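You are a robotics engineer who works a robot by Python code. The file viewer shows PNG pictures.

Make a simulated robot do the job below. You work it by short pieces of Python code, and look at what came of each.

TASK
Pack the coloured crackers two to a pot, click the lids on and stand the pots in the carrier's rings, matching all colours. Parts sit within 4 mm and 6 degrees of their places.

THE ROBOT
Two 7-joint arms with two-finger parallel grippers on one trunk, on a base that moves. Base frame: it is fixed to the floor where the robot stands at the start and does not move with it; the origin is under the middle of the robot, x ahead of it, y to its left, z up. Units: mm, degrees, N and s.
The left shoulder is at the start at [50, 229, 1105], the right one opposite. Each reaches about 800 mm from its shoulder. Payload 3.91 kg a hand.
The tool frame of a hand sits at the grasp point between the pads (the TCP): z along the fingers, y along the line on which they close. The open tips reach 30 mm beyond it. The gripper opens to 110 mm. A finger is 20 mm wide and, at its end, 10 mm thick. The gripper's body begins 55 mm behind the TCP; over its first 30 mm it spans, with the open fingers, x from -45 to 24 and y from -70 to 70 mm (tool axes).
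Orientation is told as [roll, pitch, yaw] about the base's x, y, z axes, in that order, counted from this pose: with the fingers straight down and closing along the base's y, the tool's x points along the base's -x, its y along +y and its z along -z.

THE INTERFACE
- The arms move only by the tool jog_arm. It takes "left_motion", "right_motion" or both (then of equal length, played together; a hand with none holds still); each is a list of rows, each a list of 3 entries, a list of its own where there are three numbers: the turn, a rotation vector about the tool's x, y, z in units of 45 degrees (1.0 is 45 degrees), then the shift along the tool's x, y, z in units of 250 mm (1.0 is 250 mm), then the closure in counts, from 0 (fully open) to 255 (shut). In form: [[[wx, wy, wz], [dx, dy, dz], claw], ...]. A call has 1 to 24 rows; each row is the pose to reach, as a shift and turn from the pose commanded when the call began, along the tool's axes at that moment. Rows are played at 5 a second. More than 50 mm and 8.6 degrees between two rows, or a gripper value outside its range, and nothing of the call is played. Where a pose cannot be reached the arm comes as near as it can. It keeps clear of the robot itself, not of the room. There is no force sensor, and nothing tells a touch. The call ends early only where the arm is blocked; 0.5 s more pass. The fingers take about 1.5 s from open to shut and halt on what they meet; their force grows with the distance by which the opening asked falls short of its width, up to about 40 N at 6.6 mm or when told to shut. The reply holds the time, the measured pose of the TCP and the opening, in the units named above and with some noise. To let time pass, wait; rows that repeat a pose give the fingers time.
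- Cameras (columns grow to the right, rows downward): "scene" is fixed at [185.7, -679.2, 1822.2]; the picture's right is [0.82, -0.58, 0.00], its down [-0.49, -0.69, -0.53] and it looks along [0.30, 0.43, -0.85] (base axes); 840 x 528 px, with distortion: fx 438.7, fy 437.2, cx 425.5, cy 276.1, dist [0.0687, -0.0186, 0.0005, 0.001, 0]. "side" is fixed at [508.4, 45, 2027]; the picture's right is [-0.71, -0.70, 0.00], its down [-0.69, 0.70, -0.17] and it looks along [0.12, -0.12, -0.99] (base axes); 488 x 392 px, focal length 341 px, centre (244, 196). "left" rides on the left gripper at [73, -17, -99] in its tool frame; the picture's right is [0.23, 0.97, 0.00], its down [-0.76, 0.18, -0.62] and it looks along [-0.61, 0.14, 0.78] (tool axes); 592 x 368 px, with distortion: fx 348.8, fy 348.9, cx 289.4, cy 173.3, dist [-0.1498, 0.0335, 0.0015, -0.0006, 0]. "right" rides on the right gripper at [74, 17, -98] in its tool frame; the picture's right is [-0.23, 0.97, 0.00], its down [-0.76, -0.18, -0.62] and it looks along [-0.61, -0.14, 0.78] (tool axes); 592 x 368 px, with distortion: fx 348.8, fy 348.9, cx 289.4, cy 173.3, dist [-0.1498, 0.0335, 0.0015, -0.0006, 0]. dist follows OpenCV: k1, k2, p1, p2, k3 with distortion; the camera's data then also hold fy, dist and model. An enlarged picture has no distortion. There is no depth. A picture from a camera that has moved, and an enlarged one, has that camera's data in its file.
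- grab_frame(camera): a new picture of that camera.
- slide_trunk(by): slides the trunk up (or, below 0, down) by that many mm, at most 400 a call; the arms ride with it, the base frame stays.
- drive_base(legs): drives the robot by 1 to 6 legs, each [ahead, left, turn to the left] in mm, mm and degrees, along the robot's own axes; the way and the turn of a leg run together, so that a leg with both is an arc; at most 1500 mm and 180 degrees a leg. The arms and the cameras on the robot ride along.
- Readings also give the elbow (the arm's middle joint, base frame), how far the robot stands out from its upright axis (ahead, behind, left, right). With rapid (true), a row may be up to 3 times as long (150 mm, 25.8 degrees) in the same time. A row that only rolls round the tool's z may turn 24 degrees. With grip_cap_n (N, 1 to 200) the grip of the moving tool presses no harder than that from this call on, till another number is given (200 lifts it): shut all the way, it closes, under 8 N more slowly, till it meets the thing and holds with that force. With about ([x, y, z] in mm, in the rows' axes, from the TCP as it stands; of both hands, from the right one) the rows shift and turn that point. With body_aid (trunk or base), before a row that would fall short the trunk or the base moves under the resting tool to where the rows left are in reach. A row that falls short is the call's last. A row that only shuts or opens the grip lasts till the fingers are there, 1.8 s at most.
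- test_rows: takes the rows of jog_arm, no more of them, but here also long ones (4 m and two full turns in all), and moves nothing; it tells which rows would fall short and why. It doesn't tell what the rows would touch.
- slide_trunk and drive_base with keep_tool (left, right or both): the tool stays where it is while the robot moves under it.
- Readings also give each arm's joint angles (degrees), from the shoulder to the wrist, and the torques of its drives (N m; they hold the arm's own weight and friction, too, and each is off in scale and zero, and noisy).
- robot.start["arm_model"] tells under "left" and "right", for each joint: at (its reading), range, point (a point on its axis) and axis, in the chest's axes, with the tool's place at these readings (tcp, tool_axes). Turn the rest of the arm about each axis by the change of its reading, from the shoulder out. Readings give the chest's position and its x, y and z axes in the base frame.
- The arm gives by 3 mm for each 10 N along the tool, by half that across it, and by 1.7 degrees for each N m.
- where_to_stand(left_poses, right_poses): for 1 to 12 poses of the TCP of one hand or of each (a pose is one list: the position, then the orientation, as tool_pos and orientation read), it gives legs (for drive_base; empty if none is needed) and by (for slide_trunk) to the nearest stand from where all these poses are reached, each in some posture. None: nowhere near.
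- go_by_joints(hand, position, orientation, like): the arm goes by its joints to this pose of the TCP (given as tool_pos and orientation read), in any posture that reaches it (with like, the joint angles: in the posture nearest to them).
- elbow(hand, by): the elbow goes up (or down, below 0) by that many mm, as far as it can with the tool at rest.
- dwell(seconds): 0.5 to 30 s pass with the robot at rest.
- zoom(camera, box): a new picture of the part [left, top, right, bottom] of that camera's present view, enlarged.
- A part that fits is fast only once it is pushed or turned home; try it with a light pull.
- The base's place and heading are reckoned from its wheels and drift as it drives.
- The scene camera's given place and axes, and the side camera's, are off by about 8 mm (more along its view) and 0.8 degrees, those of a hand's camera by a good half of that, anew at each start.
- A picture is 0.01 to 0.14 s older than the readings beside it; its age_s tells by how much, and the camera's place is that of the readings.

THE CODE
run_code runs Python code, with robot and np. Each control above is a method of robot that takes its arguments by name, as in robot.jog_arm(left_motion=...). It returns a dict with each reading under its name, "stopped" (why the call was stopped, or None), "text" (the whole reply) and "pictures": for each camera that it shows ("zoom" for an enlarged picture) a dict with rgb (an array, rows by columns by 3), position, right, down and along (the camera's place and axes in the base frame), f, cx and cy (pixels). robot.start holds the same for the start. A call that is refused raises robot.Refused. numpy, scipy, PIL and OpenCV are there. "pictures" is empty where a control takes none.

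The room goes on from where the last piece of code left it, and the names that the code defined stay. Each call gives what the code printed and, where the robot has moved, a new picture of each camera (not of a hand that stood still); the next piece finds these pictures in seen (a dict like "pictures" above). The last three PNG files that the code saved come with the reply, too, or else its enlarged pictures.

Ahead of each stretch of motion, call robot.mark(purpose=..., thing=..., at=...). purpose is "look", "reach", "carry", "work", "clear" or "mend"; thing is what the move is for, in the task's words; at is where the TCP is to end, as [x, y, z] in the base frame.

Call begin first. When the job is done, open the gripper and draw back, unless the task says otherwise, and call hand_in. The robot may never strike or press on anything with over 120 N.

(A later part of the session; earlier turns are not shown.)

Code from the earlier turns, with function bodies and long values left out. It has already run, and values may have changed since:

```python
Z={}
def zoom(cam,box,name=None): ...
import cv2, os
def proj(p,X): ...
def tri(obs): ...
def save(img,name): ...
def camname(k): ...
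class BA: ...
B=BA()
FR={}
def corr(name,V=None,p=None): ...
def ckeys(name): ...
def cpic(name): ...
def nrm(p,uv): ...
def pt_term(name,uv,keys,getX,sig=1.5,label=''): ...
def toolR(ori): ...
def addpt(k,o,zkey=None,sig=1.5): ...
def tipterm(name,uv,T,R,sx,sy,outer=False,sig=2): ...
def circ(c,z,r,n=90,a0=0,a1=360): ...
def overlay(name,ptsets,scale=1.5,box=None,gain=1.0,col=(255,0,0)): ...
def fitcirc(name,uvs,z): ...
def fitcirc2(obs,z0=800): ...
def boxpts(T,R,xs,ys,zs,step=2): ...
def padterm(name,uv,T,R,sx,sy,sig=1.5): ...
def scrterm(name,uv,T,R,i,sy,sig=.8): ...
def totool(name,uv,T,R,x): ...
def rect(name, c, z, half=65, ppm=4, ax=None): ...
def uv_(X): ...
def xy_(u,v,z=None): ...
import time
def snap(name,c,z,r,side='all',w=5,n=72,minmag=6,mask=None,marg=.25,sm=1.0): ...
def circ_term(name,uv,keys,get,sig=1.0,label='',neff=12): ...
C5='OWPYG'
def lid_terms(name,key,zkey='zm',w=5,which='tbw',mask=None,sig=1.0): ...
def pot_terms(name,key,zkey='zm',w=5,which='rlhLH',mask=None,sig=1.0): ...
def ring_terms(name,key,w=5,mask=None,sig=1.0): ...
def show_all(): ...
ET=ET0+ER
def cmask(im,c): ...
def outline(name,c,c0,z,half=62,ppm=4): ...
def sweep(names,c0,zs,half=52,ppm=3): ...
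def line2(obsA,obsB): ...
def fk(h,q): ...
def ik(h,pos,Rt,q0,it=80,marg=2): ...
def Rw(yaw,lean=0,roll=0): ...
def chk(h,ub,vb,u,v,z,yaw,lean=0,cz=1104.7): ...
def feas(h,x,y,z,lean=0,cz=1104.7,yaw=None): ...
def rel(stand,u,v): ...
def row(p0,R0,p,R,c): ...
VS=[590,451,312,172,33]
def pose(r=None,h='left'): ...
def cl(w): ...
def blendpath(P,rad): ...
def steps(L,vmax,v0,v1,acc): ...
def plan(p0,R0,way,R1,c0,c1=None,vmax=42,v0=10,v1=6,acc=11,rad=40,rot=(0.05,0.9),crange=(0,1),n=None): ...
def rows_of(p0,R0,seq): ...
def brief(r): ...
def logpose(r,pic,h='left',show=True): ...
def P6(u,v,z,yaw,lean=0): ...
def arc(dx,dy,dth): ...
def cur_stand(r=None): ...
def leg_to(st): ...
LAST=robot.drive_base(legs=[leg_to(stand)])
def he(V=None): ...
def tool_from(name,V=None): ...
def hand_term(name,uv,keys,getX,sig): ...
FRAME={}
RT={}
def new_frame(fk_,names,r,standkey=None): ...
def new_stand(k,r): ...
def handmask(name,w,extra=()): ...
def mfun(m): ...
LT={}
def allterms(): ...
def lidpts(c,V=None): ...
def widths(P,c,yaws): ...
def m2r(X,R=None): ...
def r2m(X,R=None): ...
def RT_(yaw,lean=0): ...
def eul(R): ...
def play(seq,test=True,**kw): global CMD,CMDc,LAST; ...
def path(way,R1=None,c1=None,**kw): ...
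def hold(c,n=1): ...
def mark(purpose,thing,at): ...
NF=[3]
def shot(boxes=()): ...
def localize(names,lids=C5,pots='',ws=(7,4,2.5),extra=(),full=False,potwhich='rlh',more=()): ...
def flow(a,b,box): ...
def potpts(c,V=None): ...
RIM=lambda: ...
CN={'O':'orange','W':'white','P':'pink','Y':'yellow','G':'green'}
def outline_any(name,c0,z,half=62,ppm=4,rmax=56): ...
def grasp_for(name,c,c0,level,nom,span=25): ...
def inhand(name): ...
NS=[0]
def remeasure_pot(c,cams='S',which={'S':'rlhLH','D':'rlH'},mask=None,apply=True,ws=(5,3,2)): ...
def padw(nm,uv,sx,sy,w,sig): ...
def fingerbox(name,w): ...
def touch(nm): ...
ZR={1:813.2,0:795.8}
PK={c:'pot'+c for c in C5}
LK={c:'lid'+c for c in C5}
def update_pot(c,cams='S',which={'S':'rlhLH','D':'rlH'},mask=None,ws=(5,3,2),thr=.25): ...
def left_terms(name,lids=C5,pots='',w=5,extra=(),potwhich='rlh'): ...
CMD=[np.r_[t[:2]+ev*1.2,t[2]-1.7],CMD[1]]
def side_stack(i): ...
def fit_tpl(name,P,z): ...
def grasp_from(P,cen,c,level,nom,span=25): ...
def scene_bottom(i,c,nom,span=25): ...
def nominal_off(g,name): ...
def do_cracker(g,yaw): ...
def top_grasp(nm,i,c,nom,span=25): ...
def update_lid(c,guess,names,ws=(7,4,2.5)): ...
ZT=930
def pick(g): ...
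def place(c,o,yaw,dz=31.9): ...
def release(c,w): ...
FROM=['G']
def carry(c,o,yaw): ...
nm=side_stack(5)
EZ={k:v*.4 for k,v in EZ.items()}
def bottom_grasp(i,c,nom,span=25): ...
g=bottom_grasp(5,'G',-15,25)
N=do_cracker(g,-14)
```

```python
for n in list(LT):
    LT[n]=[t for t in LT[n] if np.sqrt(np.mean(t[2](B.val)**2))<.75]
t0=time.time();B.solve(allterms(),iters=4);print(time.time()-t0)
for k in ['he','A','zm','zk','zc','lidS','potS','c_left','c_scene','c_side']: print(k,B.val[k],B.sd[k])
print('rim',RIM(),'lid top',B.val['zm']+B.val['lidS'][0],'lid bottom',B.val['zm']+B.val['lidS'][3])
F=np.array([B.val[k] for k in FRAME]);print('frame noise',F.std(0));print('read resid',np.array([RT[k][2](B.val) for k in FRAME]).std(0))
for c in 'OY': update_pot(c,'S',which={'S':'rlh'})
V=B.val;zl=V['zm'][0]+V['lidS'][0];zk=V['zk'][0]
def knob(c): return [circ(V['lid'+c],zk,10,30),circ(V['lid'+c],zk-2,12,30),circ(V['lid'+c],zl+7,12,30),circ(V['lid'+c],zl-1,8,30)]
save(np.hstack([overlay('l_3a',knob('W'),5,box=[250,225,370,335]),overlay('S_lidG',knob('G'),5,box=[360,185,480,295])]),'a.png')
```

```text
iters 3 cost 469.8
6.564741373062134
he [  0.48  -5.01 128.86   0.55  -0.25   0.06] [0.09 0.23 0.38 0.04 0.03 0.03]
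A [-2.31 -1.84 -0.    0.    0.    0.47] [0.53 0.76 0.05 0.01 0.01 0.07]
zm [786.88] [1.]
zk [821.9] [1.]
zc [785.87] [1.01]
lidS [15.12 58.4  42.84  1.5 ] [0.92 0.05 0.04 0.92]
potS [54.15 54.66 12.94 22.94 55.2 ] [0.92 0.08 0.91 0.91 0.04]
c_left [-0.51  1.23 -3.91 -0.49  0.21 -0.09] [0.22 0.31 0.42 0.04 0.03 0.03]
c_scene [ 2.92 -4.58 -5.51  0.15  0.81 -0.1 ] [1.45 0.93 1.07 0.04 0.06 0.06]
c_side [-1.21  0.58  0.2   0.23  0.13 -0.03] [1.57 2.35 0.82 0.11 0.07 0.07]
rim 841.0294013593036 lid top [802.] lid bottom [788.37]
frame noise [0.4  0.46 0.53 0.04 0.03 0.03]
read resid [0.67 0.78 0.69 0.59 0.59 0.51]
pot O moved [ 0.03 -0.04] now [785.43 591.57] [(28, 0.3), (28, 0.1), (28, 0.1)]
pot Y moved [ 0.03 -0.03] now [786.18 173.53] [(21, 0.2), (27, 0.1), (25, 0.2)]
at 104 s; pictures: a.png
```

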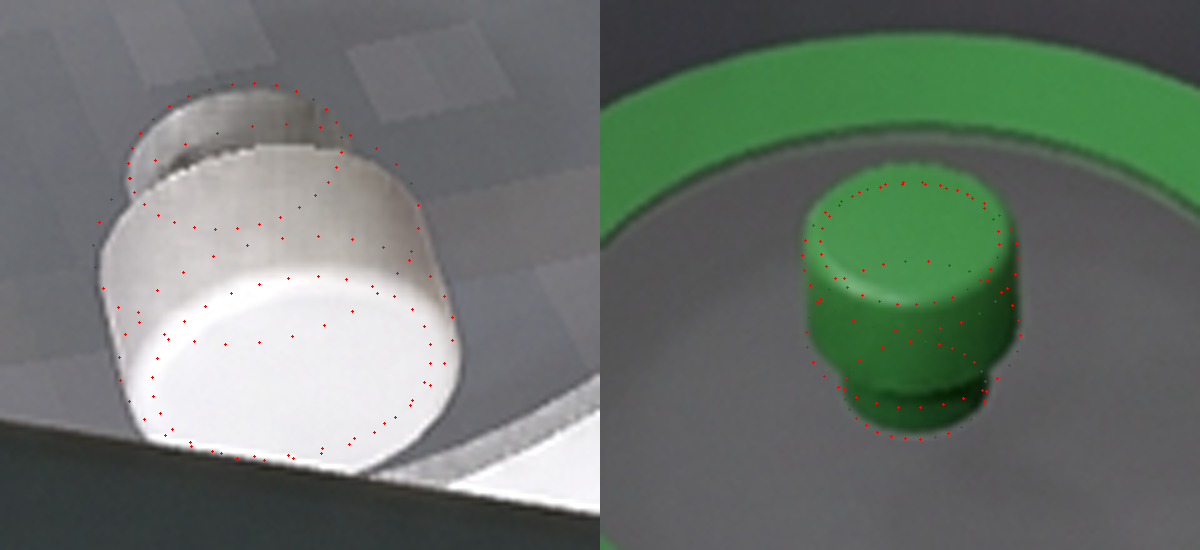

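```python
def basis(n):
    a=np.cross(n,[0,1,0]);a/=np.linalg.norm(a);return a,np.cross(n,a)
def circ3(c,n,r,k=60):
    a,b=basis(n);t=np.linspace(0,2*np.pi,k,endpoint=False);return c+r*(np.cos(t)[:,None]*a+np.sin(t)[:,None]*b)
def snap3(name,c,nv,r,side='all',w=5,n=72,minmag=5,mask=None,marg=.25):
    # reuse snap() in a frame in which the circle is level
    a,b=basis(nv);Q=np.array([a,b,nv]);p=cpic(name)
    q=dict(p,position=Q@(p['position']-c),right=Q@p['right'],down=Q@p['down'],along=Q@p['along'])
    old=globals()['cpic'];globals()['cpic']=lambda nm:q
    try: return snap(name,np.zeros(2),0.,r,side=side,w=w,n=n,minmag=minmag,mask=mask,marg=marg)
    finally: globals()['cpic']=old
def circ3_term(name,uv,keys,get,sig=1.0,label='',neff=12):
    n=nrm(Z[name],uv);f=Z[name]['f']
    def fn(V):
        pos,R=corr(name,V);c,nv,r=get(V);v=n@R;vn=v@nv;t=((c-pos)@nv)/vn;X=pos+v*t[:,None]-c;rho=np.linalg.norm(X,axis=1)
        d=X/rho[:,None];g=(d-np.outer((d*v).sum(1)/vn,nv))@R.T
        return (rho-r)/(t*np.hypot(g[:,0],g[:,1]))*f/sig
    return (label+'@'+name,list(dict.fromkeys(ckeys(name)+keys)),fn,min(1,neff/max(1,len(uv))))
def held(V,frame,hk):
    t,R=tool_from(frame,V);h=V[hk];nv=R@(cv2.Rodrigues(np.radians([h[3],h[4],0.]))[0]@[0,0,-1.]);return t+R@h[:3],nv
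def fixedmask(name,frame,w):
    t,R=tool_from(frame);p=cpic(name);H,W=p['rgb'].shape[:2];m=np.zeros((H,W),np.uint8)
    bx=lambda xs,ys,zs:np.array([[x,y,z] for x in xs for y in ys for z in zs],float)
    for X in (bx((-11,11),(-w/2-16,w/2+16),(31,-55)),bx((-25,25),(-58,58),(-52,-105)),bx((-48,0),(-25,25),(-60,-110)),bx((55,105),(-45,5),(-82,-135)),bx((0,80),(-30,0),(-105,-135)),bx((-52,52),(-52,52),(-100,-250))):
        cv2.fillConvexPoly(m,cv2.convexHull(proj(p,t+X@R.T).astype(np.int32)),1)
    q=FRAME[FR[frame][0]]['r'];el=r2m(q['left_elbow']);wr=t-R[:,2]*190
    cv2.fillConvexPoly(m,cv2.convexHull(proj(p,np.vstack([c_+55*np.array([[i,j,k] for i in(-1,1) for j in(-1,1) for k in(-1,1)])*.8 for c_ in (el,wr)])).astype(np.int32)),1)
    return m
def held_lid_terms(name,frame,hk,w,which):
    W=FRAME[FR[frame][0]]['w'];L=B.val['lidS'];th=L[0]-L[3]
    if name[0]=='l': m=handmask(name,W,[np.vstack([circ([0,0],z,13,12) for z in (8,32)])]);sig=max(.7,Z[name]['f']/1000)
    else: m=fixedmask(name,frame,W);sig=1.
    def G(dz,r): 
        def g(V): c,nv=held(V,frame,hk);return c+nv*dz,nv,r
        return g
    P=B.val['potS'];T=[];dp=SEAT[0]+P[0]
    specs={'t':(G(0,L[1]),'far' if name[0]!='l' else 'all'),'T':(G(0,L[1]),'near'),'b':(G(-th,L[1]),'near'),'w':(G(0,L[2]),'all'),'l':(G(P[2]-dp,P[4]),'near'),'h':(G(P[3]-dp,P[4]),'near')}
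    for s in which:
        g,side=specs[s];uv=snap3(name,*g(B.val),side=side,w=w,mask=mfun(m),minmag=4,marg=.3)
        if len(uv)>3: T.append(circ3_term(name,uv,ckeys(frame)+['he',hk],g,sig,'held'+s))
    return T
SEAT=[2.5]
def rms(T): return [(t[0].replace('held',''),len(t[2](B.val)),round(float(np.median(np.abs(t[2](B.val)))),1)) for t in T]
def lidcircles(frame,hk,pot=False):
    c,nv=held(B.val,frame,hk);L=B.val['lidS'];P=B.val['potS'];dp=SEAT[0]+P[0]
    return [circ3(c,nv,L[1]),circ3(c,nv,L[2]),circ3(c-nv*(L[0]-L[3]),nv,L[1])]+([circ3(c+nv*(P[i]-dp),nv,P[4]) for i in (2,3)] if pot else [])
def pick_lid(c,yaw,z=834.2):
    p0=CMD[0];tg=np.r_[B.val[LK[c]],z];mark('reach',CN[c]+' lid',tg)
    zt=max(ZT,p0[2]+45)
    seq=path([np.r_[p0[:2],zt],np.r_[tg[:2],ZT-5],tg],RT_(yaw),cl(44),rad=[40,45],v0=10,v1=4,acc=9,vmax=38,rot=(.15,.75),crange=(.15,.7))
    play(seq,grip_cap_n=200)
    names=shot([(100,0,480,240),(420,20,592,260),(0,20,200,240)])
    return names
CMD[0]=tool_from(N[0])[0]
N=pick_lid('P',-2)
t,R=localize(N)
print('lid minus tool (tool axes)',R.T@(np.r_[B.val[LK['P']],802]-t))
save(overlay(N[1],lidpts('P'),2),'a.png')
```

```text
t 106.9 stopped None rows 15 uvz [645.75 308.99 831.89] read-cmd [ 1.01 -3.38 -2.31] eul [-0.2  -0.1  -2.21] w 44.0 q [69.3, 78.7, -82.9, 109.6, -98.3, 78.6, -125.5]
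located [644.32 309.65 833.12] minus cmd (u,v,z) [ 0.78 -2.09 -1.08] eul [-0.23 -0.06 -2.25] f [ 0.01  0.22  0.75 -0.07 -0.08 -0.05] sd [0.1  0.12 0.08]
   [('lidWb@l_29a', 15, 1.0), ('lidPt@l_29a', 15, 0.6), ('lidPb@l_29a', 5, 2.5), ('lidPw@l_29a', 53, 0.8), ('lidY6b@l_29a', 16, 1.1), ('lidY6w@l_29a', 11, 0.6), ('lidPt@l_29b', 15, 0.6), ('lidPw@l_29b', 44, 0.7), ('lidY6t@l_29b', 14, 0.4), ('lidY6b@l_29b', 18, 1.0), ('lidY6w@l_29b', 48, 0.7), ('lidWt@l_29c', 8, 0.5), ('lidWb@l_29c', 15, 1.1), ('lidWw@l_29c', 31, 0.8), ('lidPt@l_29c', 10, 0.4), ('lidPw@l_29c', 32, 1.0)]
lid minus tool (tool axes) [ 0.89  2.18 31.11]
at 107 s; pictures: scene, left, side, a.png
```

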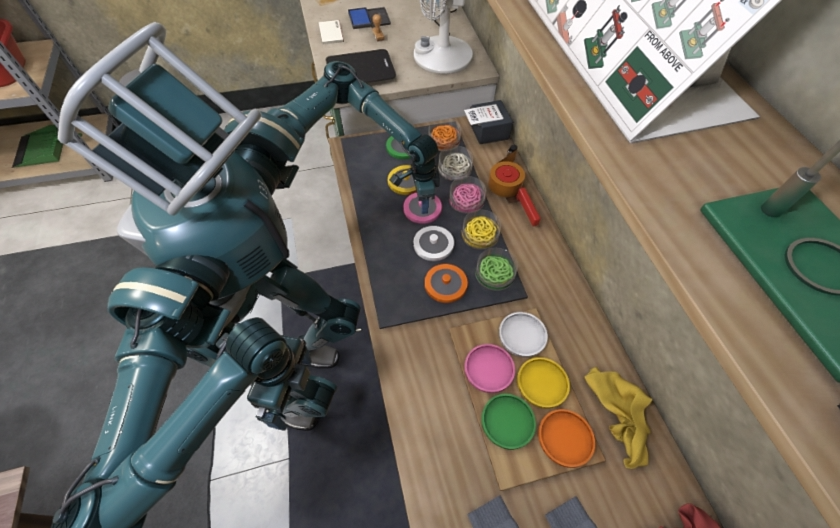

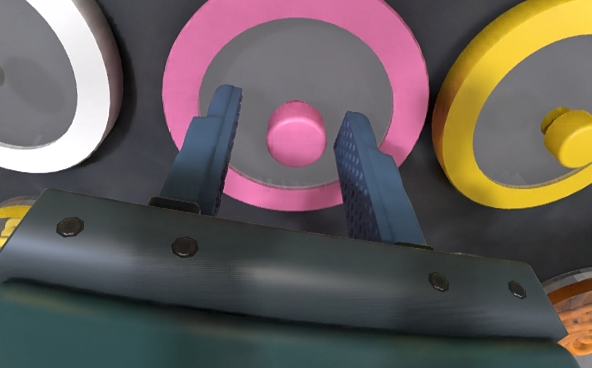

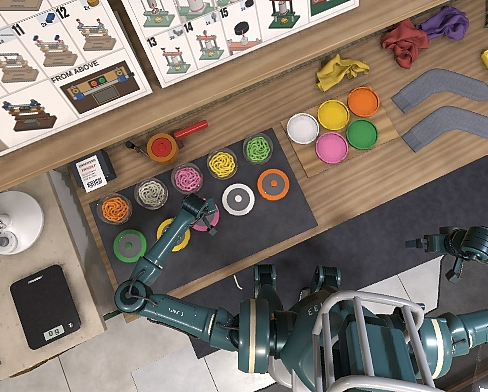

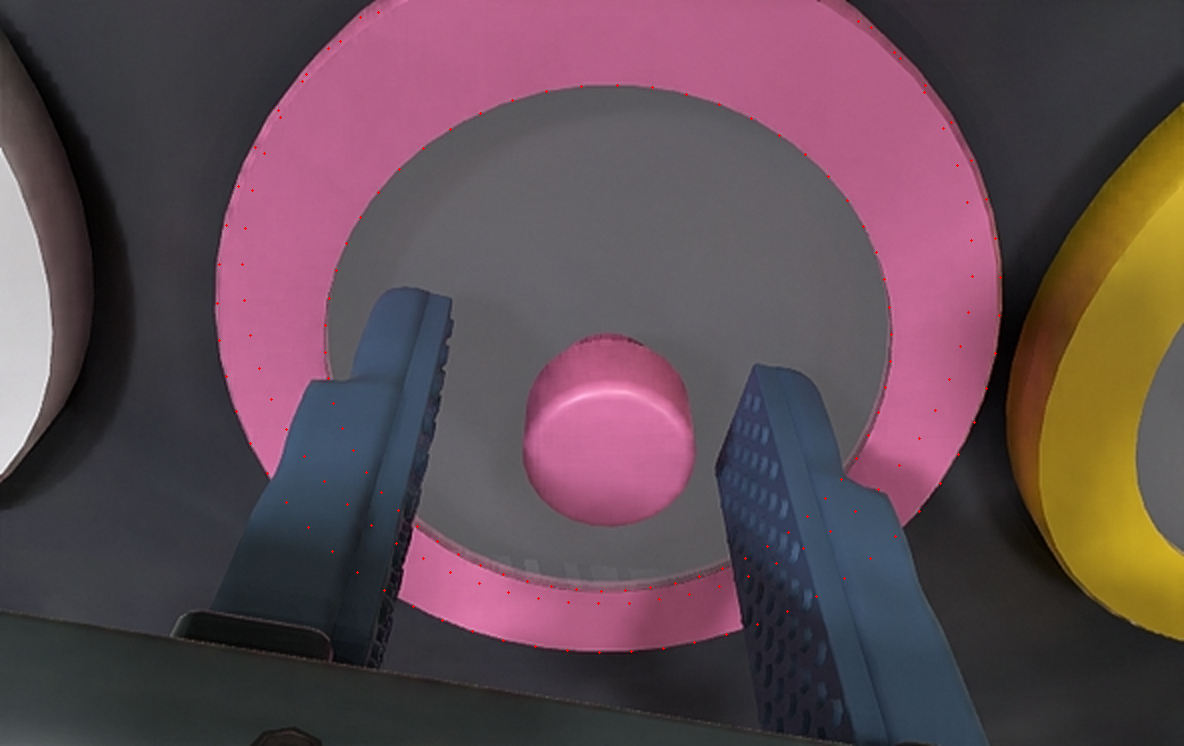

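```python
def grab_knob(c,N):
    t,R=tool_from(N[0]);CMD[0]=t;h=R.T@(np.r_[B.val[LK[c]],B.val['zm'][0]+B.val['lidS'][0]]-t);LK.pop(c)
    play(hold(255));return np.array([h[0],0,h[2]])
def lid_over(c,h,yaw,clear=12,zt=935):
    p0=CMD[0];R=RT_(yaw);tg=np.r_[B.val[PK[c]]-(R@h)[:2],RIM()+clear+13.6+h[2]];mark('carry',CN[c]+' lid',tg)
    play(path([np.r_[p0[:2],zt],np.r_[tg[:2],zt],tg],R,rad=[32,30],v0=8,v1=4,acc=9,vmax=38,rot=(.2,.8)))
SEATED={}   # colour -> key (x,y,z of lid top)
def seated_terms(name,key,w,mask=None,which='tbw',sig=1.):
    L=B.val['lidS'];T=[]
    specs={'t':(0,L[1],'far'),'b':(L[3]-L[0],L[1],'near'),'w':(0,L[2],'all')}
    for s in which:
        dz,r,side=specs[s];g=(lambda dz,r:lambda V:(V[key][:2],V[key][2]+dz,r))(dz,r)
        uv=snap(name,*g(B.val),side=side,w=w,mask=mask,minmag=4)
        if len(uv)>3: T.append(circ_term(name,uv,[key],g,sig,key+s))
    return T
def measure_held(c,h,centre,pots,withpot=False,cams='SD',extraT=None,scen=None,hk=None):
    N=shot([(100,0,480,240),(400,0,592,240),(0,0,200,230)]);fk_=FR[N[0]][0]
    hk='h'+fk_;B.add(hk,np.r_[h,0,0] if len(h)==3 else h,[2,2,2,2,2]);fixed=[]
    c3,_=held(B.val,N[0],hk)
    for n in cams:
        cam='scene' if n=='S' else 'side';u,v=proj(cpic(n.lower()+'_raw0'),c3-[0,0,20])[0].round().astype(int).tolist();nm=n+'_'+fk_
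        zoom(cam,[u-70,v-44,u+70,v+44] if n=='S' else [u-40,v-32,u+41,v+33],nm);fixed.append(nm)
    disc=[np.vstack([circ(B.val[hk][:2],z,61,24) for z in (B.val[hk][2]-1,B.val[hk][2]+(58 if withpot else 15))])]
    for w in (7,4,2.5):
        Th=held_lid_terms(N[1],N[0],hk,w,'tw');Tn=[]
        for n in N[2:]:
            Tn+=left_terms(n,C5,[p for p in pots if p not in SEATED],w,disc,'rlh');m=handmask(n,FRAME[fk_]['w'],disc)
            for p in pots:
                if p in SEATED: Tn+=seated_terms(n,SEATED[p],w,mfun(m),'tbw')
            if extraT: Tn+=extraT(n,w,mfun(m))
        Tf=sum([held_lid_terms(n,N[0],hk,w,('tbw'+('lh' if withpot else '')) if n[0]=='S' else 'tw') for n in fixed],[])
        B.solve(Th+Tn+Tf+[RT[fk_]],iters=5,verbose=False,fixed=[k for k in B.val if k not in (fk_,hk)])
    t,R=tool_from(N[0]);c3,nv=held(B.val,N[0],hk)
    print('tool',uv_(t)[0],'minus cmd',uv_(t-CMD[0])[0],'eul',eul(R),'in hand',B.val[hk])
    print('lid top centre minus target (u,v)',uv_(c3[:2]-centre)[0],'z',round(c3[2],2),'tilt toward (u,v) deg',np.degrees(uv_(nv)[0,:2]))
    print('  ',rms(Th+Tf),rms(Tn))
    ims=[overlay(n,lidcircles(N[0],hk,withpot),2,box=[250,90,590,420] if n[0]=='S' else [74,31,414,361],col=(0,255,255)) for n in fixed]
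    save(np.hstack(ims),'a.png')
    return dict(N=N,hk=hk,t=t,R=R,c=c3,n=nv,h=B.val[hk].copy(),T=(Th,Tn,Tf))
for c in 'G': update_pot(c,'SD',which={'S':'rlh','D':'rl'})
h=grab_knob('P',N)
lid_over('P',h,0)
M=measure_held('P',h,B.val[PK['P']],'WY')
```

```text
pot G moved [-0.06  0.01] now [785.83  32.17] [(28, 0.3), (28, 0.1), (28, 0.2), (27, 0.1), (27, 0.1)]
t 107.7 stopped None rows 1 uvz [645.78 309.44 832.09] read-cmd [ 1.27 -0.75 -1.03] eul [-0.2  -0.1  -1.91] w 21.9 q [69.2, 78.8, -82.9, 109.6, -98.3, 78.7, -125.3]
t 110.2 stopped None rows 11 uvz [786.14 314.66 897.98] read-cmd [1.07 2.26 0.24] eul [-0.3   0.   -0.11] w 21.9 q [81.3, 61.4, -80.0, 72.2, -94.4, 90.8, -144.5]
tool [785.77 313.98 897.35] minus cmd [-0.23  1.82 -0.39] eul [-0.26 -0.02 -0.1 ] in hand [ 1.14 -0.18 30.75  0.1   0.52]
lid top centre minus target (u,v) [-0.47  1.5 ] z 866.6 tilt toward (u,v) deg [0.5  0.36]
   [('t@l_30a', 43, 0.5), ('w@l_30a', 51, 0.3), ('t@S_f30', 15, 0.3), ('b@S_f30', 28, 0.1), ('w@S_f30', 58, 0.2)] [('potWr@l_30b', 24, 0.2), ('potWl@l_30b', 16, 0.2), ('potWh@l_30b', 16, 0.1), ('potY4r@l_30c', 9, 0.2), ('potY4l@l_30c', 12, 0.3), ('potY4h@l_30c', 13, 0.2)]
at 110 s; pictures: scene, left, side, a.png
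```

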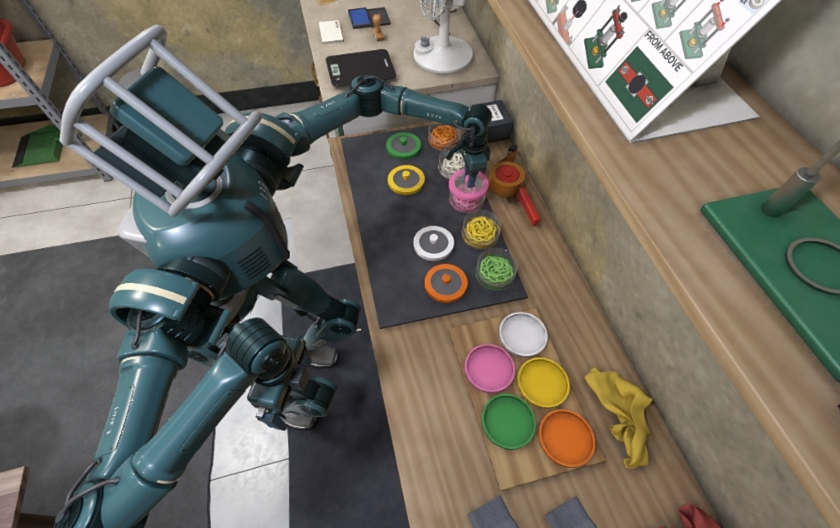

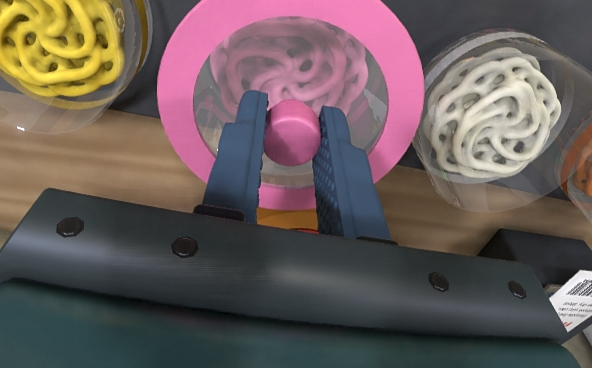

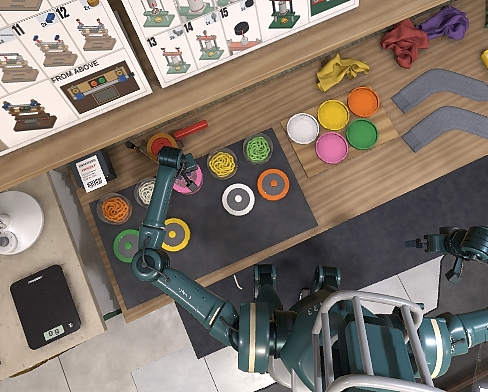

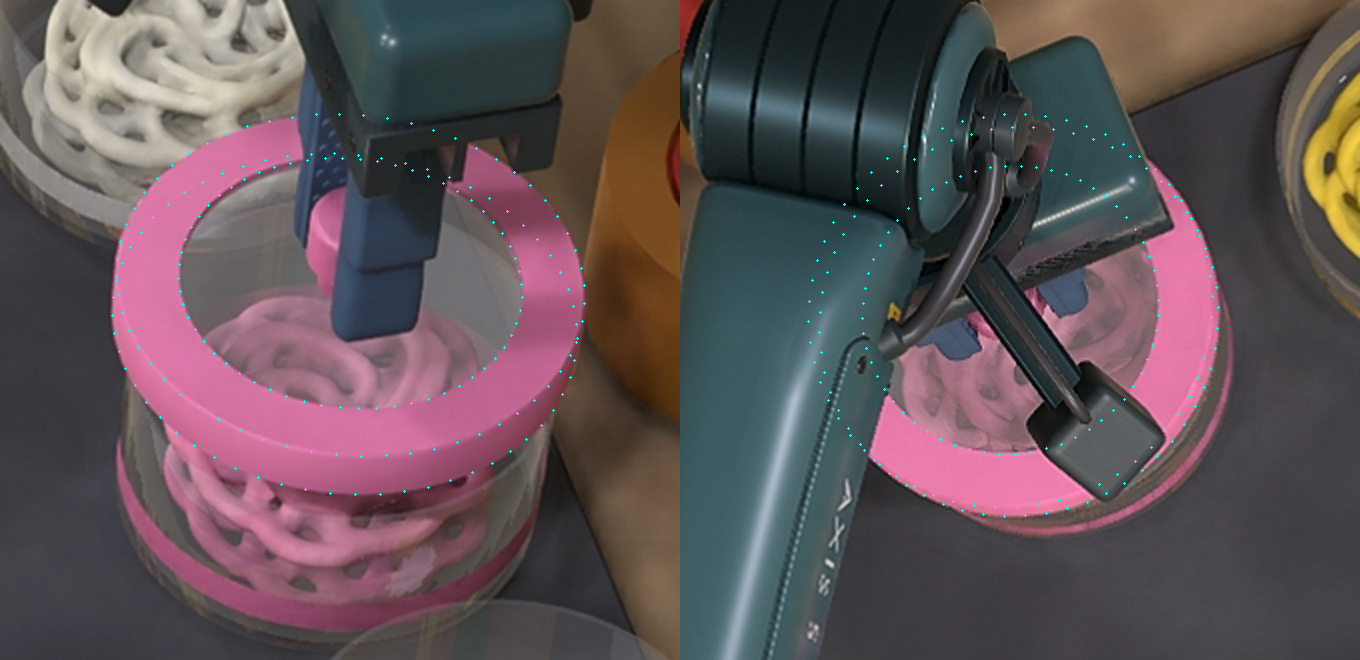

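```python
def level_target(M,centre,ztop,gain=1.):
    # commanded tool pose that brings the held thing's lid-top centre to (centre,ztop), level
    ax=np.cross(M['n'],[0,0,1.]);Q=cv2.Rodrigues(ax*gain)[0]
    t=np.r_[centre,ztop]+Q@(M['t']-M['c'])
    return t,Q@CMD[1]
def set_lid(c,M,ztop):
    CMD[0]=M['t'];cen=B.val[PK[c]];t1,R1=level_target(M,cen,M['c'][2]-7);t2,_=level_target(M,cen,ztop)
    mark('carry',CN[c]+' lid',t2)
    n=max(2,int(np.ceil((t1[2]-t2[2])/4.5)))
    seq=[((CMD[0]*.2+t1*.8)*[1,1,0]+[0,0,CMD[0][2]-3],R1,255),(t1,R1,255)]+[(t1+(t2-t1)*(i+1)/n,R1,255) for i in range(n)]
    play(seq);print(LAST['left_joint torques'])
print(LAST['left_joint torques'])
set_lid('P',M,846)
M2=measure_held('P',M['h'],B.val[PK['P']],'WY')
```

```text
[11.28, 3.59, 7.29, 1.42, 0.38, -0.14, 0.6]
t 111.8 stopped None rows 6 uvz [786.78 311.56 878.08] read-cmd [ 0.48 -0.97  1.32] eul [ 0.1  -0.6  -0.11] w 21.9 q [79.2, 61.1, -80.6, 72.4, -95.4, 88.0, -143.9]
[10.76, 2.85, 7.52, 1.39, 0.39, -0.03, 0.62]
tool [786.1  311.86 877.7 ] minus cmd [ 0.14 -0.42  0.94] eul [ 0.12 -0.58 -0.17] in hand [ 1.12 -0.21 30.86  0.01  0.48]
lid top centre minus target (u,v) [ 0.19 -0.44] z 846.83 tilt toward (u,v) deg [-0.1  -0.11]
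   [('t@l_31a', 43, 0.4), ('w@l_31a', 51, 0.5), ('t@S_f31', 14, 0.2), ('b@S_f31', 28, 0.2), ('w@S_f31', 57, 0.1)] [('potWr@l_31b', 19, 0.1), ('potWl@l_31b', 21, 0.2), ('potWh@l_31b', 27, 0.1), ('potY4r@l_31c', 7, 0.1), ('potY4l@l_31c', 13, 0.2), ('potY4h@l_31c', 13, 0.1)]
at 112 s; pictures: scene, left, side, a.png
```

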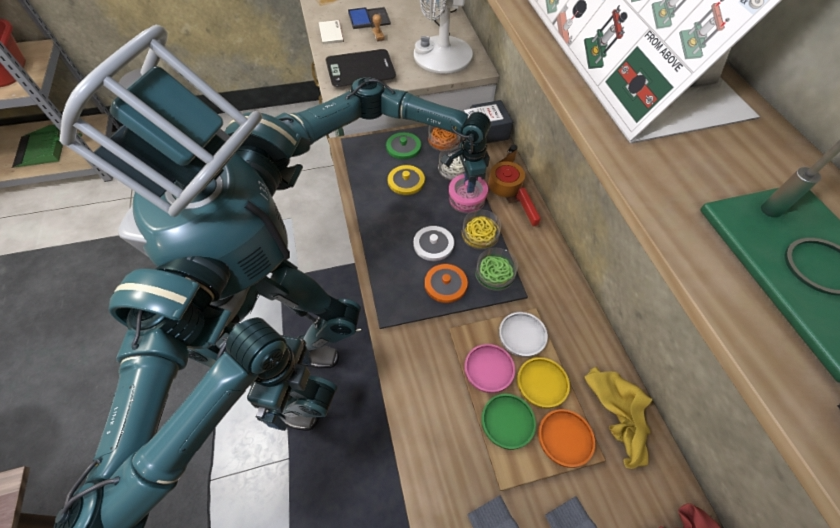

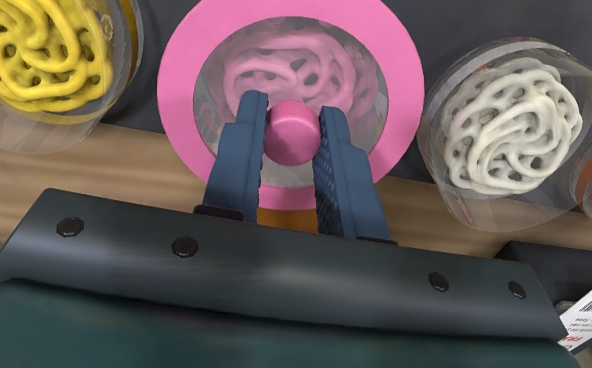

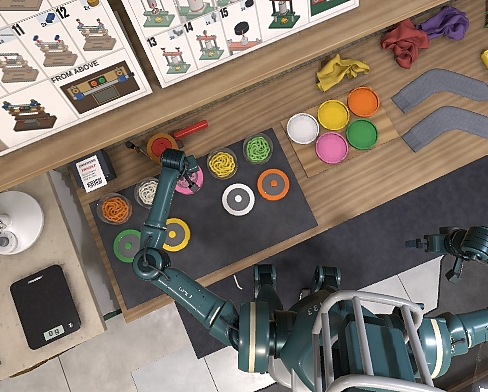

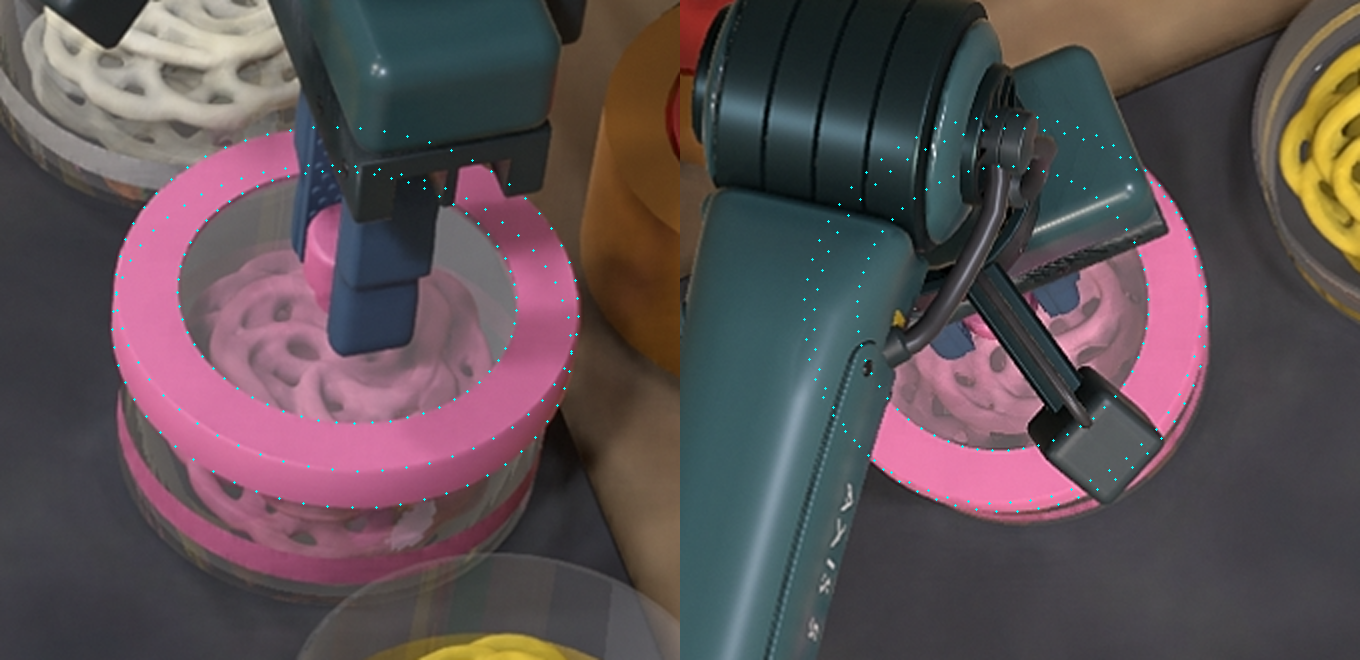

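```python
def press(c,d,n=4):
    tg=CMD[0]-[0,0,d];mark('work',CN[c]+' lid',tg)
    play(path([tg],n=n)+[(tg,CMD[1],255)]);print(LAST['left_joint torques'])
press('P',12)
hh=M2['h'].copy()
M3=measure_held('P',hh,B.val[PK['P']],'WY')
```

```text
t 112.9 stopped None rows 5 uvz [786.79 311.03 875.58] read-cmd [ 0.29 -1.47 10.82] eul [-0.   -0.6  -0.11] w 21.9 q [78.6, 60.9, -80.5, 71.9, -95.4, 87.3, -144.3]
[4.1, 1.05, 2.94, 0.48, 0.4, -0.56, 0.52]
tool [786.09 312.08 874.63] minus cmd [ 0.12 -0.2   9.87] eul [-0.01 -0.64 -0.16] in hand [ 1.22 -0.19 30.88  0.09  1.  ]
lid top centre minus target (u,v) [ 0.11 -0.27] z 843.74 tilt toward (u,v) deg [0.36 0.1 ]
   [('t@l_32a', 42, 0.5), ('w@l_32a', 51, 0.6), ('t@S_f32', 15, 0.4), ('b@S_f32', 28, 0.3), ('w@S_f32', 58, 0.2)] [('potWr@l_32b', 18, 0.2), ('potWl@l_32b', 23, 0.2), ('potWh@l_32b', 28, 0.1), ('potY4r@l_32c', 7, 0.1), ('potY4l@l_32c', 13, 0.2), ('potY4h@l_32c', 13, 0.1)]
at 113 s; pictures: scene, left, side, a.png
```

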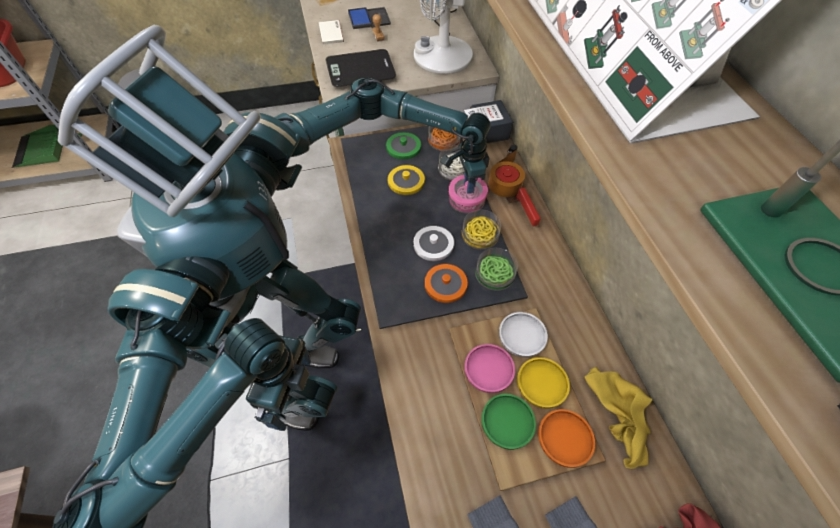

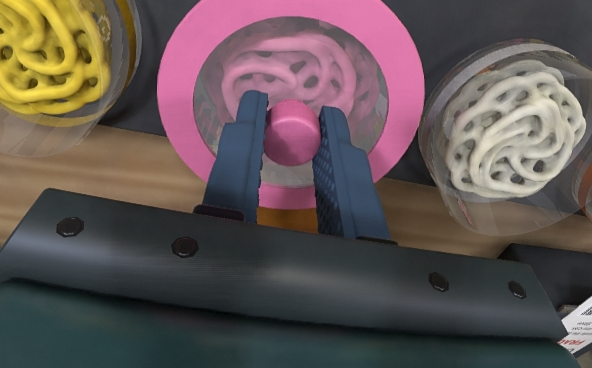

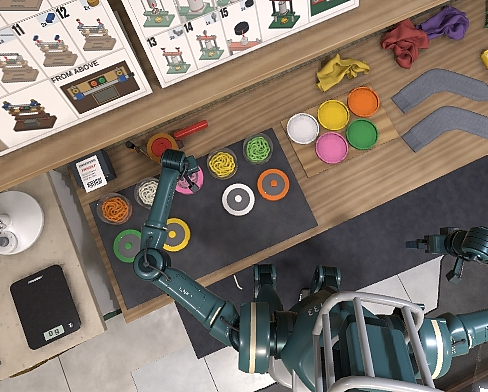

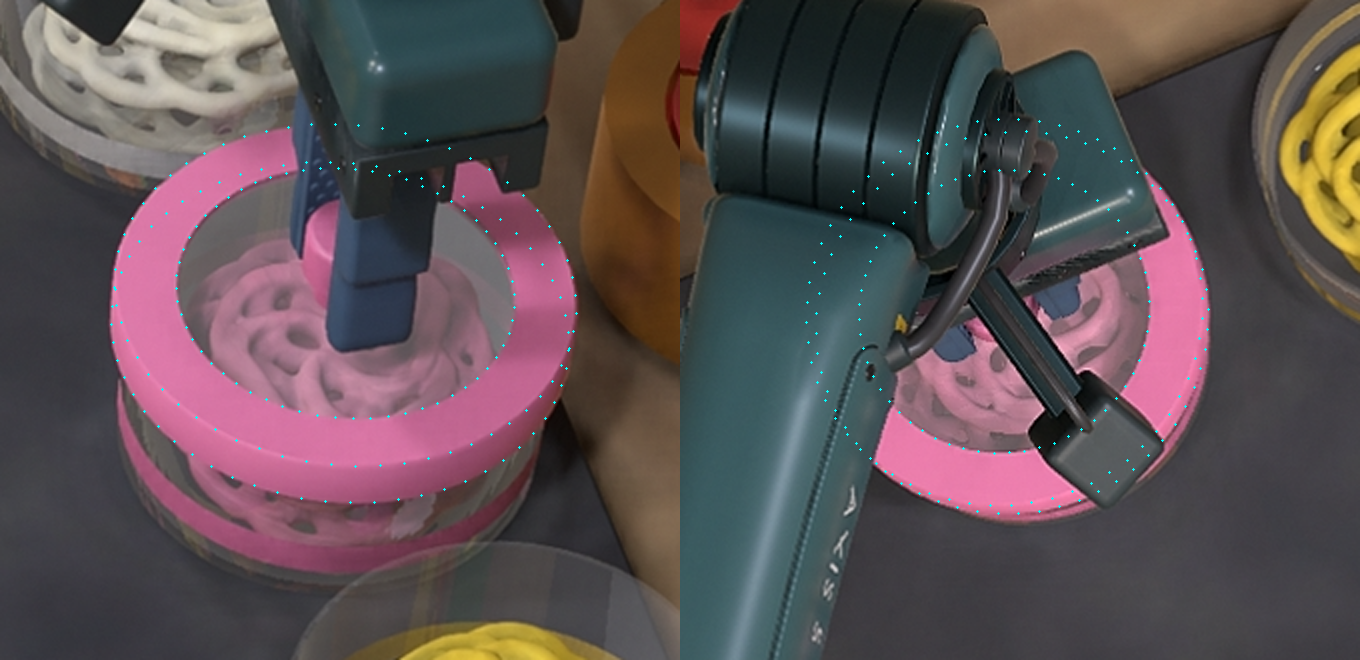

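```python
def band_height(c,name,guess):
    NS[0]+=1;k='tmp%d'%NS[0];B.add(k,[B.val['zm'][0]+guess]);kk='tmpxy%d'%NS[0];B.add(kk,B.val[PK[c]],[.7,.7])
    for w in (6,3):
        T=pot_terms(name,kk,zkey=k,w=w,which='lh');B.solve(T,iters=5,verbose=False,fixed=[x for x in B.val if x not in (k,kk)])
    print('pot raised by',round(B.val[k][0]-B.val['zm'][0],1),'shift',uv_(B.val[kk]-B.val[PK[c]])[0],rms(T))
    return B.val[k][0]-B.val['zm'][0]
def pull(c,zseat,up=6):
    tg=np.r_[CMD[0][:2],zseat+up];mark('work',CN[c]+' lid',tg)
    play(path([tg],n=4));print(LAST['left_joint torques'])
SEAT[0]=2.7
pull('P',M3['t'][2]-.5)
M4=measure_held('P',M3['h'],B.val[PK['P']],'WY',withpot=True)
band_height('P','S_'+FR[M4['N'][0]][0],M4['c'][2]-843.7)
```

```text
t 114.1 stopped None rows 4 uvz [784.52 312.57 881.08] read-cmd [-1.23  0.81  0.95] eul [ 0.1  -0.6  -0.11] w 21.9 q [79.4, 61.2, -80.3, 72.6, -95.4, 88.5, -143.9]
[11.87, 2.98, 7.63, 1.09, 0.37, 0.02, 0.53]
tool [785.79 312.2  880.9 ] minus cmd [-0.17 -0.09  0.76] eul [ 0.13 -0.63 -0.14] in hand [ 1.2  -0.2  30.91  0.1   1.03]
lid top centre minus target (u,v) [-0.17 -0.1 ] z 849.97 tilt toward (u,v) deg [ 0.4  -0.03]
   [('t@l_33a', 42, 0.5), ('w@l_33a', 51, 0.5), ('t@S_f33', 14, 0.3), ('b@S_f33', 28, 0.2), ('w@S_f33', 58, 0.2), ('l@S_f33', 29, 0.2), ('h@S_f33', 29, 0.3)] [('potWr@l_33b', 20, 0.1), ('potWl@l_33b', 19, 0.2), ('potWh@l_33b', 23, 0.1), ('potY4r@l_33c', 7, 0.1), ('potY4l@l_33c', 13, 0.3), ('potY4h@l_33c', 13, 0.1)]
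pot raised by 6.1 shift [-0.02 -0.02] [('tmpxy12l@S_f33', 28, 0.2), ('tmpxy12h@S_f33', 28, 0.2)]
at 114 s; pictures: scene, left, side, a.png
```

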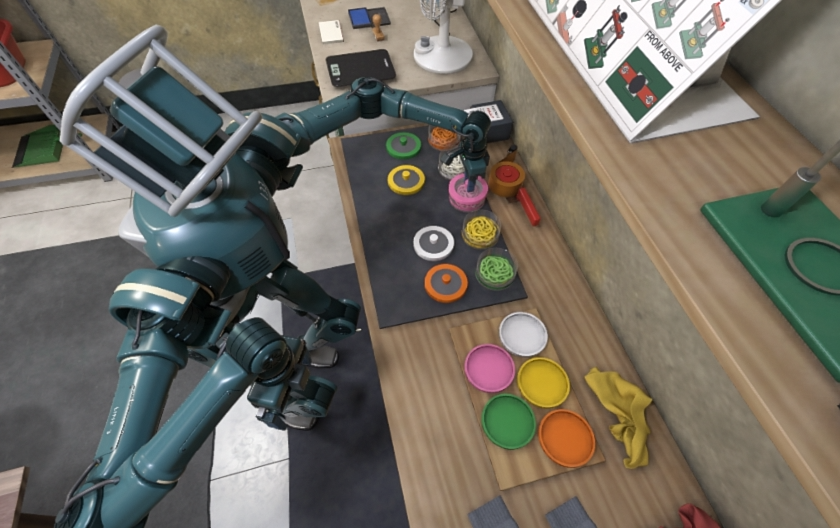

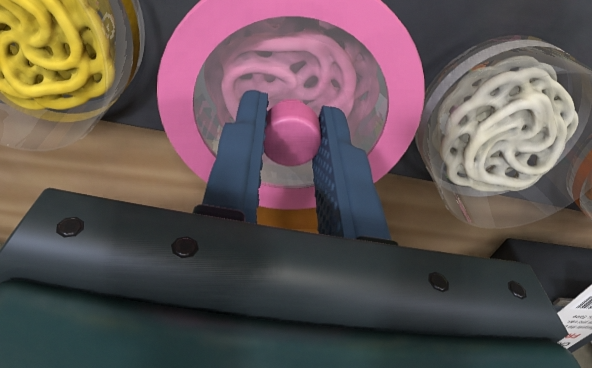

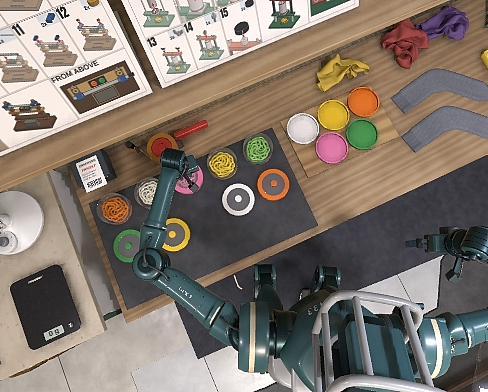

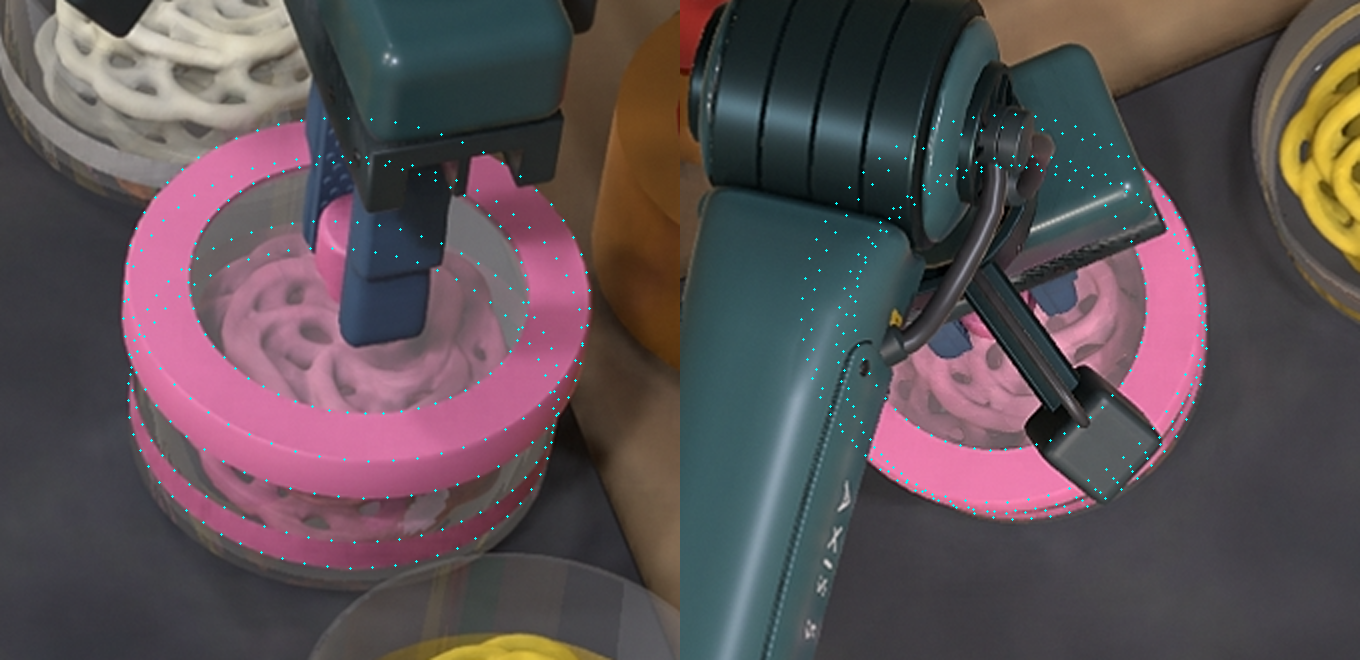

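```python
ZSEAT=843.7
def put_down(c,M):
    CMD[0]=M['t'];tg=CMD[0]-[0,0,M['c'][2]-ZSEAT+.6];mark('clear',CN[c]+' pot',tg)
    seq=path([tg],n=3);play(seq+[(tg,CMD[1],cl(44))]);CMD[0]=CMD[0]+[0,0,.6]
def register_seated(c,guess=None,cams='SD',z=None):
    NS[0]+=1;key='seat%s%d'%(c,NS[0]);B.add(key,np.r_[B.val[PK[c]] if guess is None else guess,z or ZSEAT],[5,5,.5 if z is None else 3]);names=[]
    for n in cams:
        u,v=proj(cpic(n.lower()+'_raw0'),B.val[key]-[0,0,15])[0].round().astype(int).tolist();nm='%s_s%d'%(n,NS[0]);names.append(nm)
        zoom('scene' if n=='S' else 'side',[u-70,v-44,u+70,v+44] if n=='S' else [u-40,v-32,u+41,v+33],nm)
    fr='l_%d'%NF[0]
    for w in (6,3.5,2.5):
        T=sum([seated_terms(n,key,w,mfun(fixedmask(n,fr,FRAME[FR[fr][0]]['w'])),'tbw' if n[0]=='S' else 'tw') for n in names],[])
        B.solve(T,iters=5,verbose=False,fixed=[k for k in B.val if k!=key])
    print('closed pot',c,uv_(B.val[key])[0],'vs open pot',uv_(B.val[key][:2]-B.val[PK[c]])[0],rms(T));SEATED[c]=key;ET.extend(T);return names
def at_lid(c,yaw):
    N=pick_lid(c,yaw);t,R=localize(N);d=R.T@(np.r_[B.val[LK[c]],802]-t);print('lid minus tool (tool axes)',d)
    assert abs(d[0])<3.5 and abs(d[1])<5 and 29.5<d[2]<35
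    return N
put_down('P',M4)
N=at_lid('Y',8)
register_seated('P');update_pot('Y','SD',which={'S':'rlh','D':'rl'})
h=grab_knob('Y',N)
lid_over('Y',h,-6)
M=measure_held('Y',h,B.val[PK['Y']],'PG')
```

```text
t 115.2 stopped None rows 4 uvz [786.32 312.67 874.58] read-cmd [0.66 0.24 0.56] eul [ 0.1  -0.6  -0.11] w 43.9 q [78.7, 61.1, -80.4, 72.4, -95.5, 87.6, -144.0]
t 118.2 stopped None rows 13 uvz [619.67 436.24 833.09] read-cmd [ 0.98  0.48 -1.11] eul [-0.2   0.1   8.09] w 43.9 q [68.1, 98.0, -86.3, 109.9, -93.2, 72.0, -134.0]
located [620.3  435.28 832.76] minus cmd (u,v,z) [ 1.36 -0.14 -1.44] eul [-0.17  0.02  8.18] f [-0.45  0.4  -1.13 -0.03 -0.06  0.03] sd [0.11 0.11 0.13]
   [('lidY6t@l_34a', 14, 0.6), ('lidY6b@l_34a', 7, 2.9), ('lidY6w@l_34a', 52, 0.6), ('lidGb@l_34a', 5, 0.5), ('lidGw@l_34a', 10, 0.3), ('lidY6t@l_34b', 14, 0.6), ('lidY6w@l_34b', 43, 0.6), ('lidGt@l_34b', 11, 0.8), ('lidGb@l_34b', 19, 0.5), ('lidGw@l_34b', 43, 0.7), ('lidY6t@l_34c', 10, 0.5), ('lidY6w@l_34c', 31, 0.7)]
lid minus tool (tool axes) [ 1.32  0.42 30.75]
closed pot P [785.02 312.1  843.8 ] vs open pot [-0.09 -0.06] [('seatP13t@S_s13', 30, 0.2), ('seatP13b@S_s13', 29, 0.3), ('seatP13w@S_s13', 72, 0.3), ('seatP13t@D_s13', 30, 0.2), ('seatP13w@D_s13', 72, 0.1)]
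pot Y moved [ 0.05 -0.05] now [786.2  173.51] [(28, 0.2), (28, 0.1), (28, 0.2), (28, 0.2), (28, 0.1)]
t 119.0 stopped None rows 1 uvz [619.57 436.2  833.09] read-cmd [-0.33  1.12  0.33] eul [-0.2   0.1   8.09] w 22.1 q [68.1, 98.0, -86.3, 109.9, -93.2, 72.0, -134.0]
t 122.5 stopped None rows 16 uvz [786.1  173.4  898.98] read-cmd [-1.27  0.49  1.6 ] eul [-0.2   0.   -5.91] w 22.1 q [81.6, 43.0, -78.7, 66.5, -97.8, 92.4, -138.0]
tool [785.12 172.68 898.81] minus cmd [-2.34 -0.74  1.42] eul [-0.18 -0.06 -5.93] in hand [ 1.38 -0.24 30.58 -0.19  0.36]
lid top centre minus target (u,v) [-2.41 -1.07] z 868.22 tilt toward (u,v) deg [ 0.29 -0.03]
   [('t@l_35a', 42, 0.4), ('w@l_35a', 52, 0.6), ('t@S_f35', 13, 0.3), ('b@S_f35', 29, 0.4), ('w@S_f35', 55, 0.1)] [('seatP13t@l_35b', 19, 0.3), ('seatP13b@l_35b', 25, 0.6), ('seatP13w@l_35b', 64, 0.4), ('potGr@l_35c', 12, 0.1), ('potGl@l_35c', 14, 0.3), ('potGh@l_35c', 15, 0.2)]
at 123 s; pictures: scene, left, side, a.png
```

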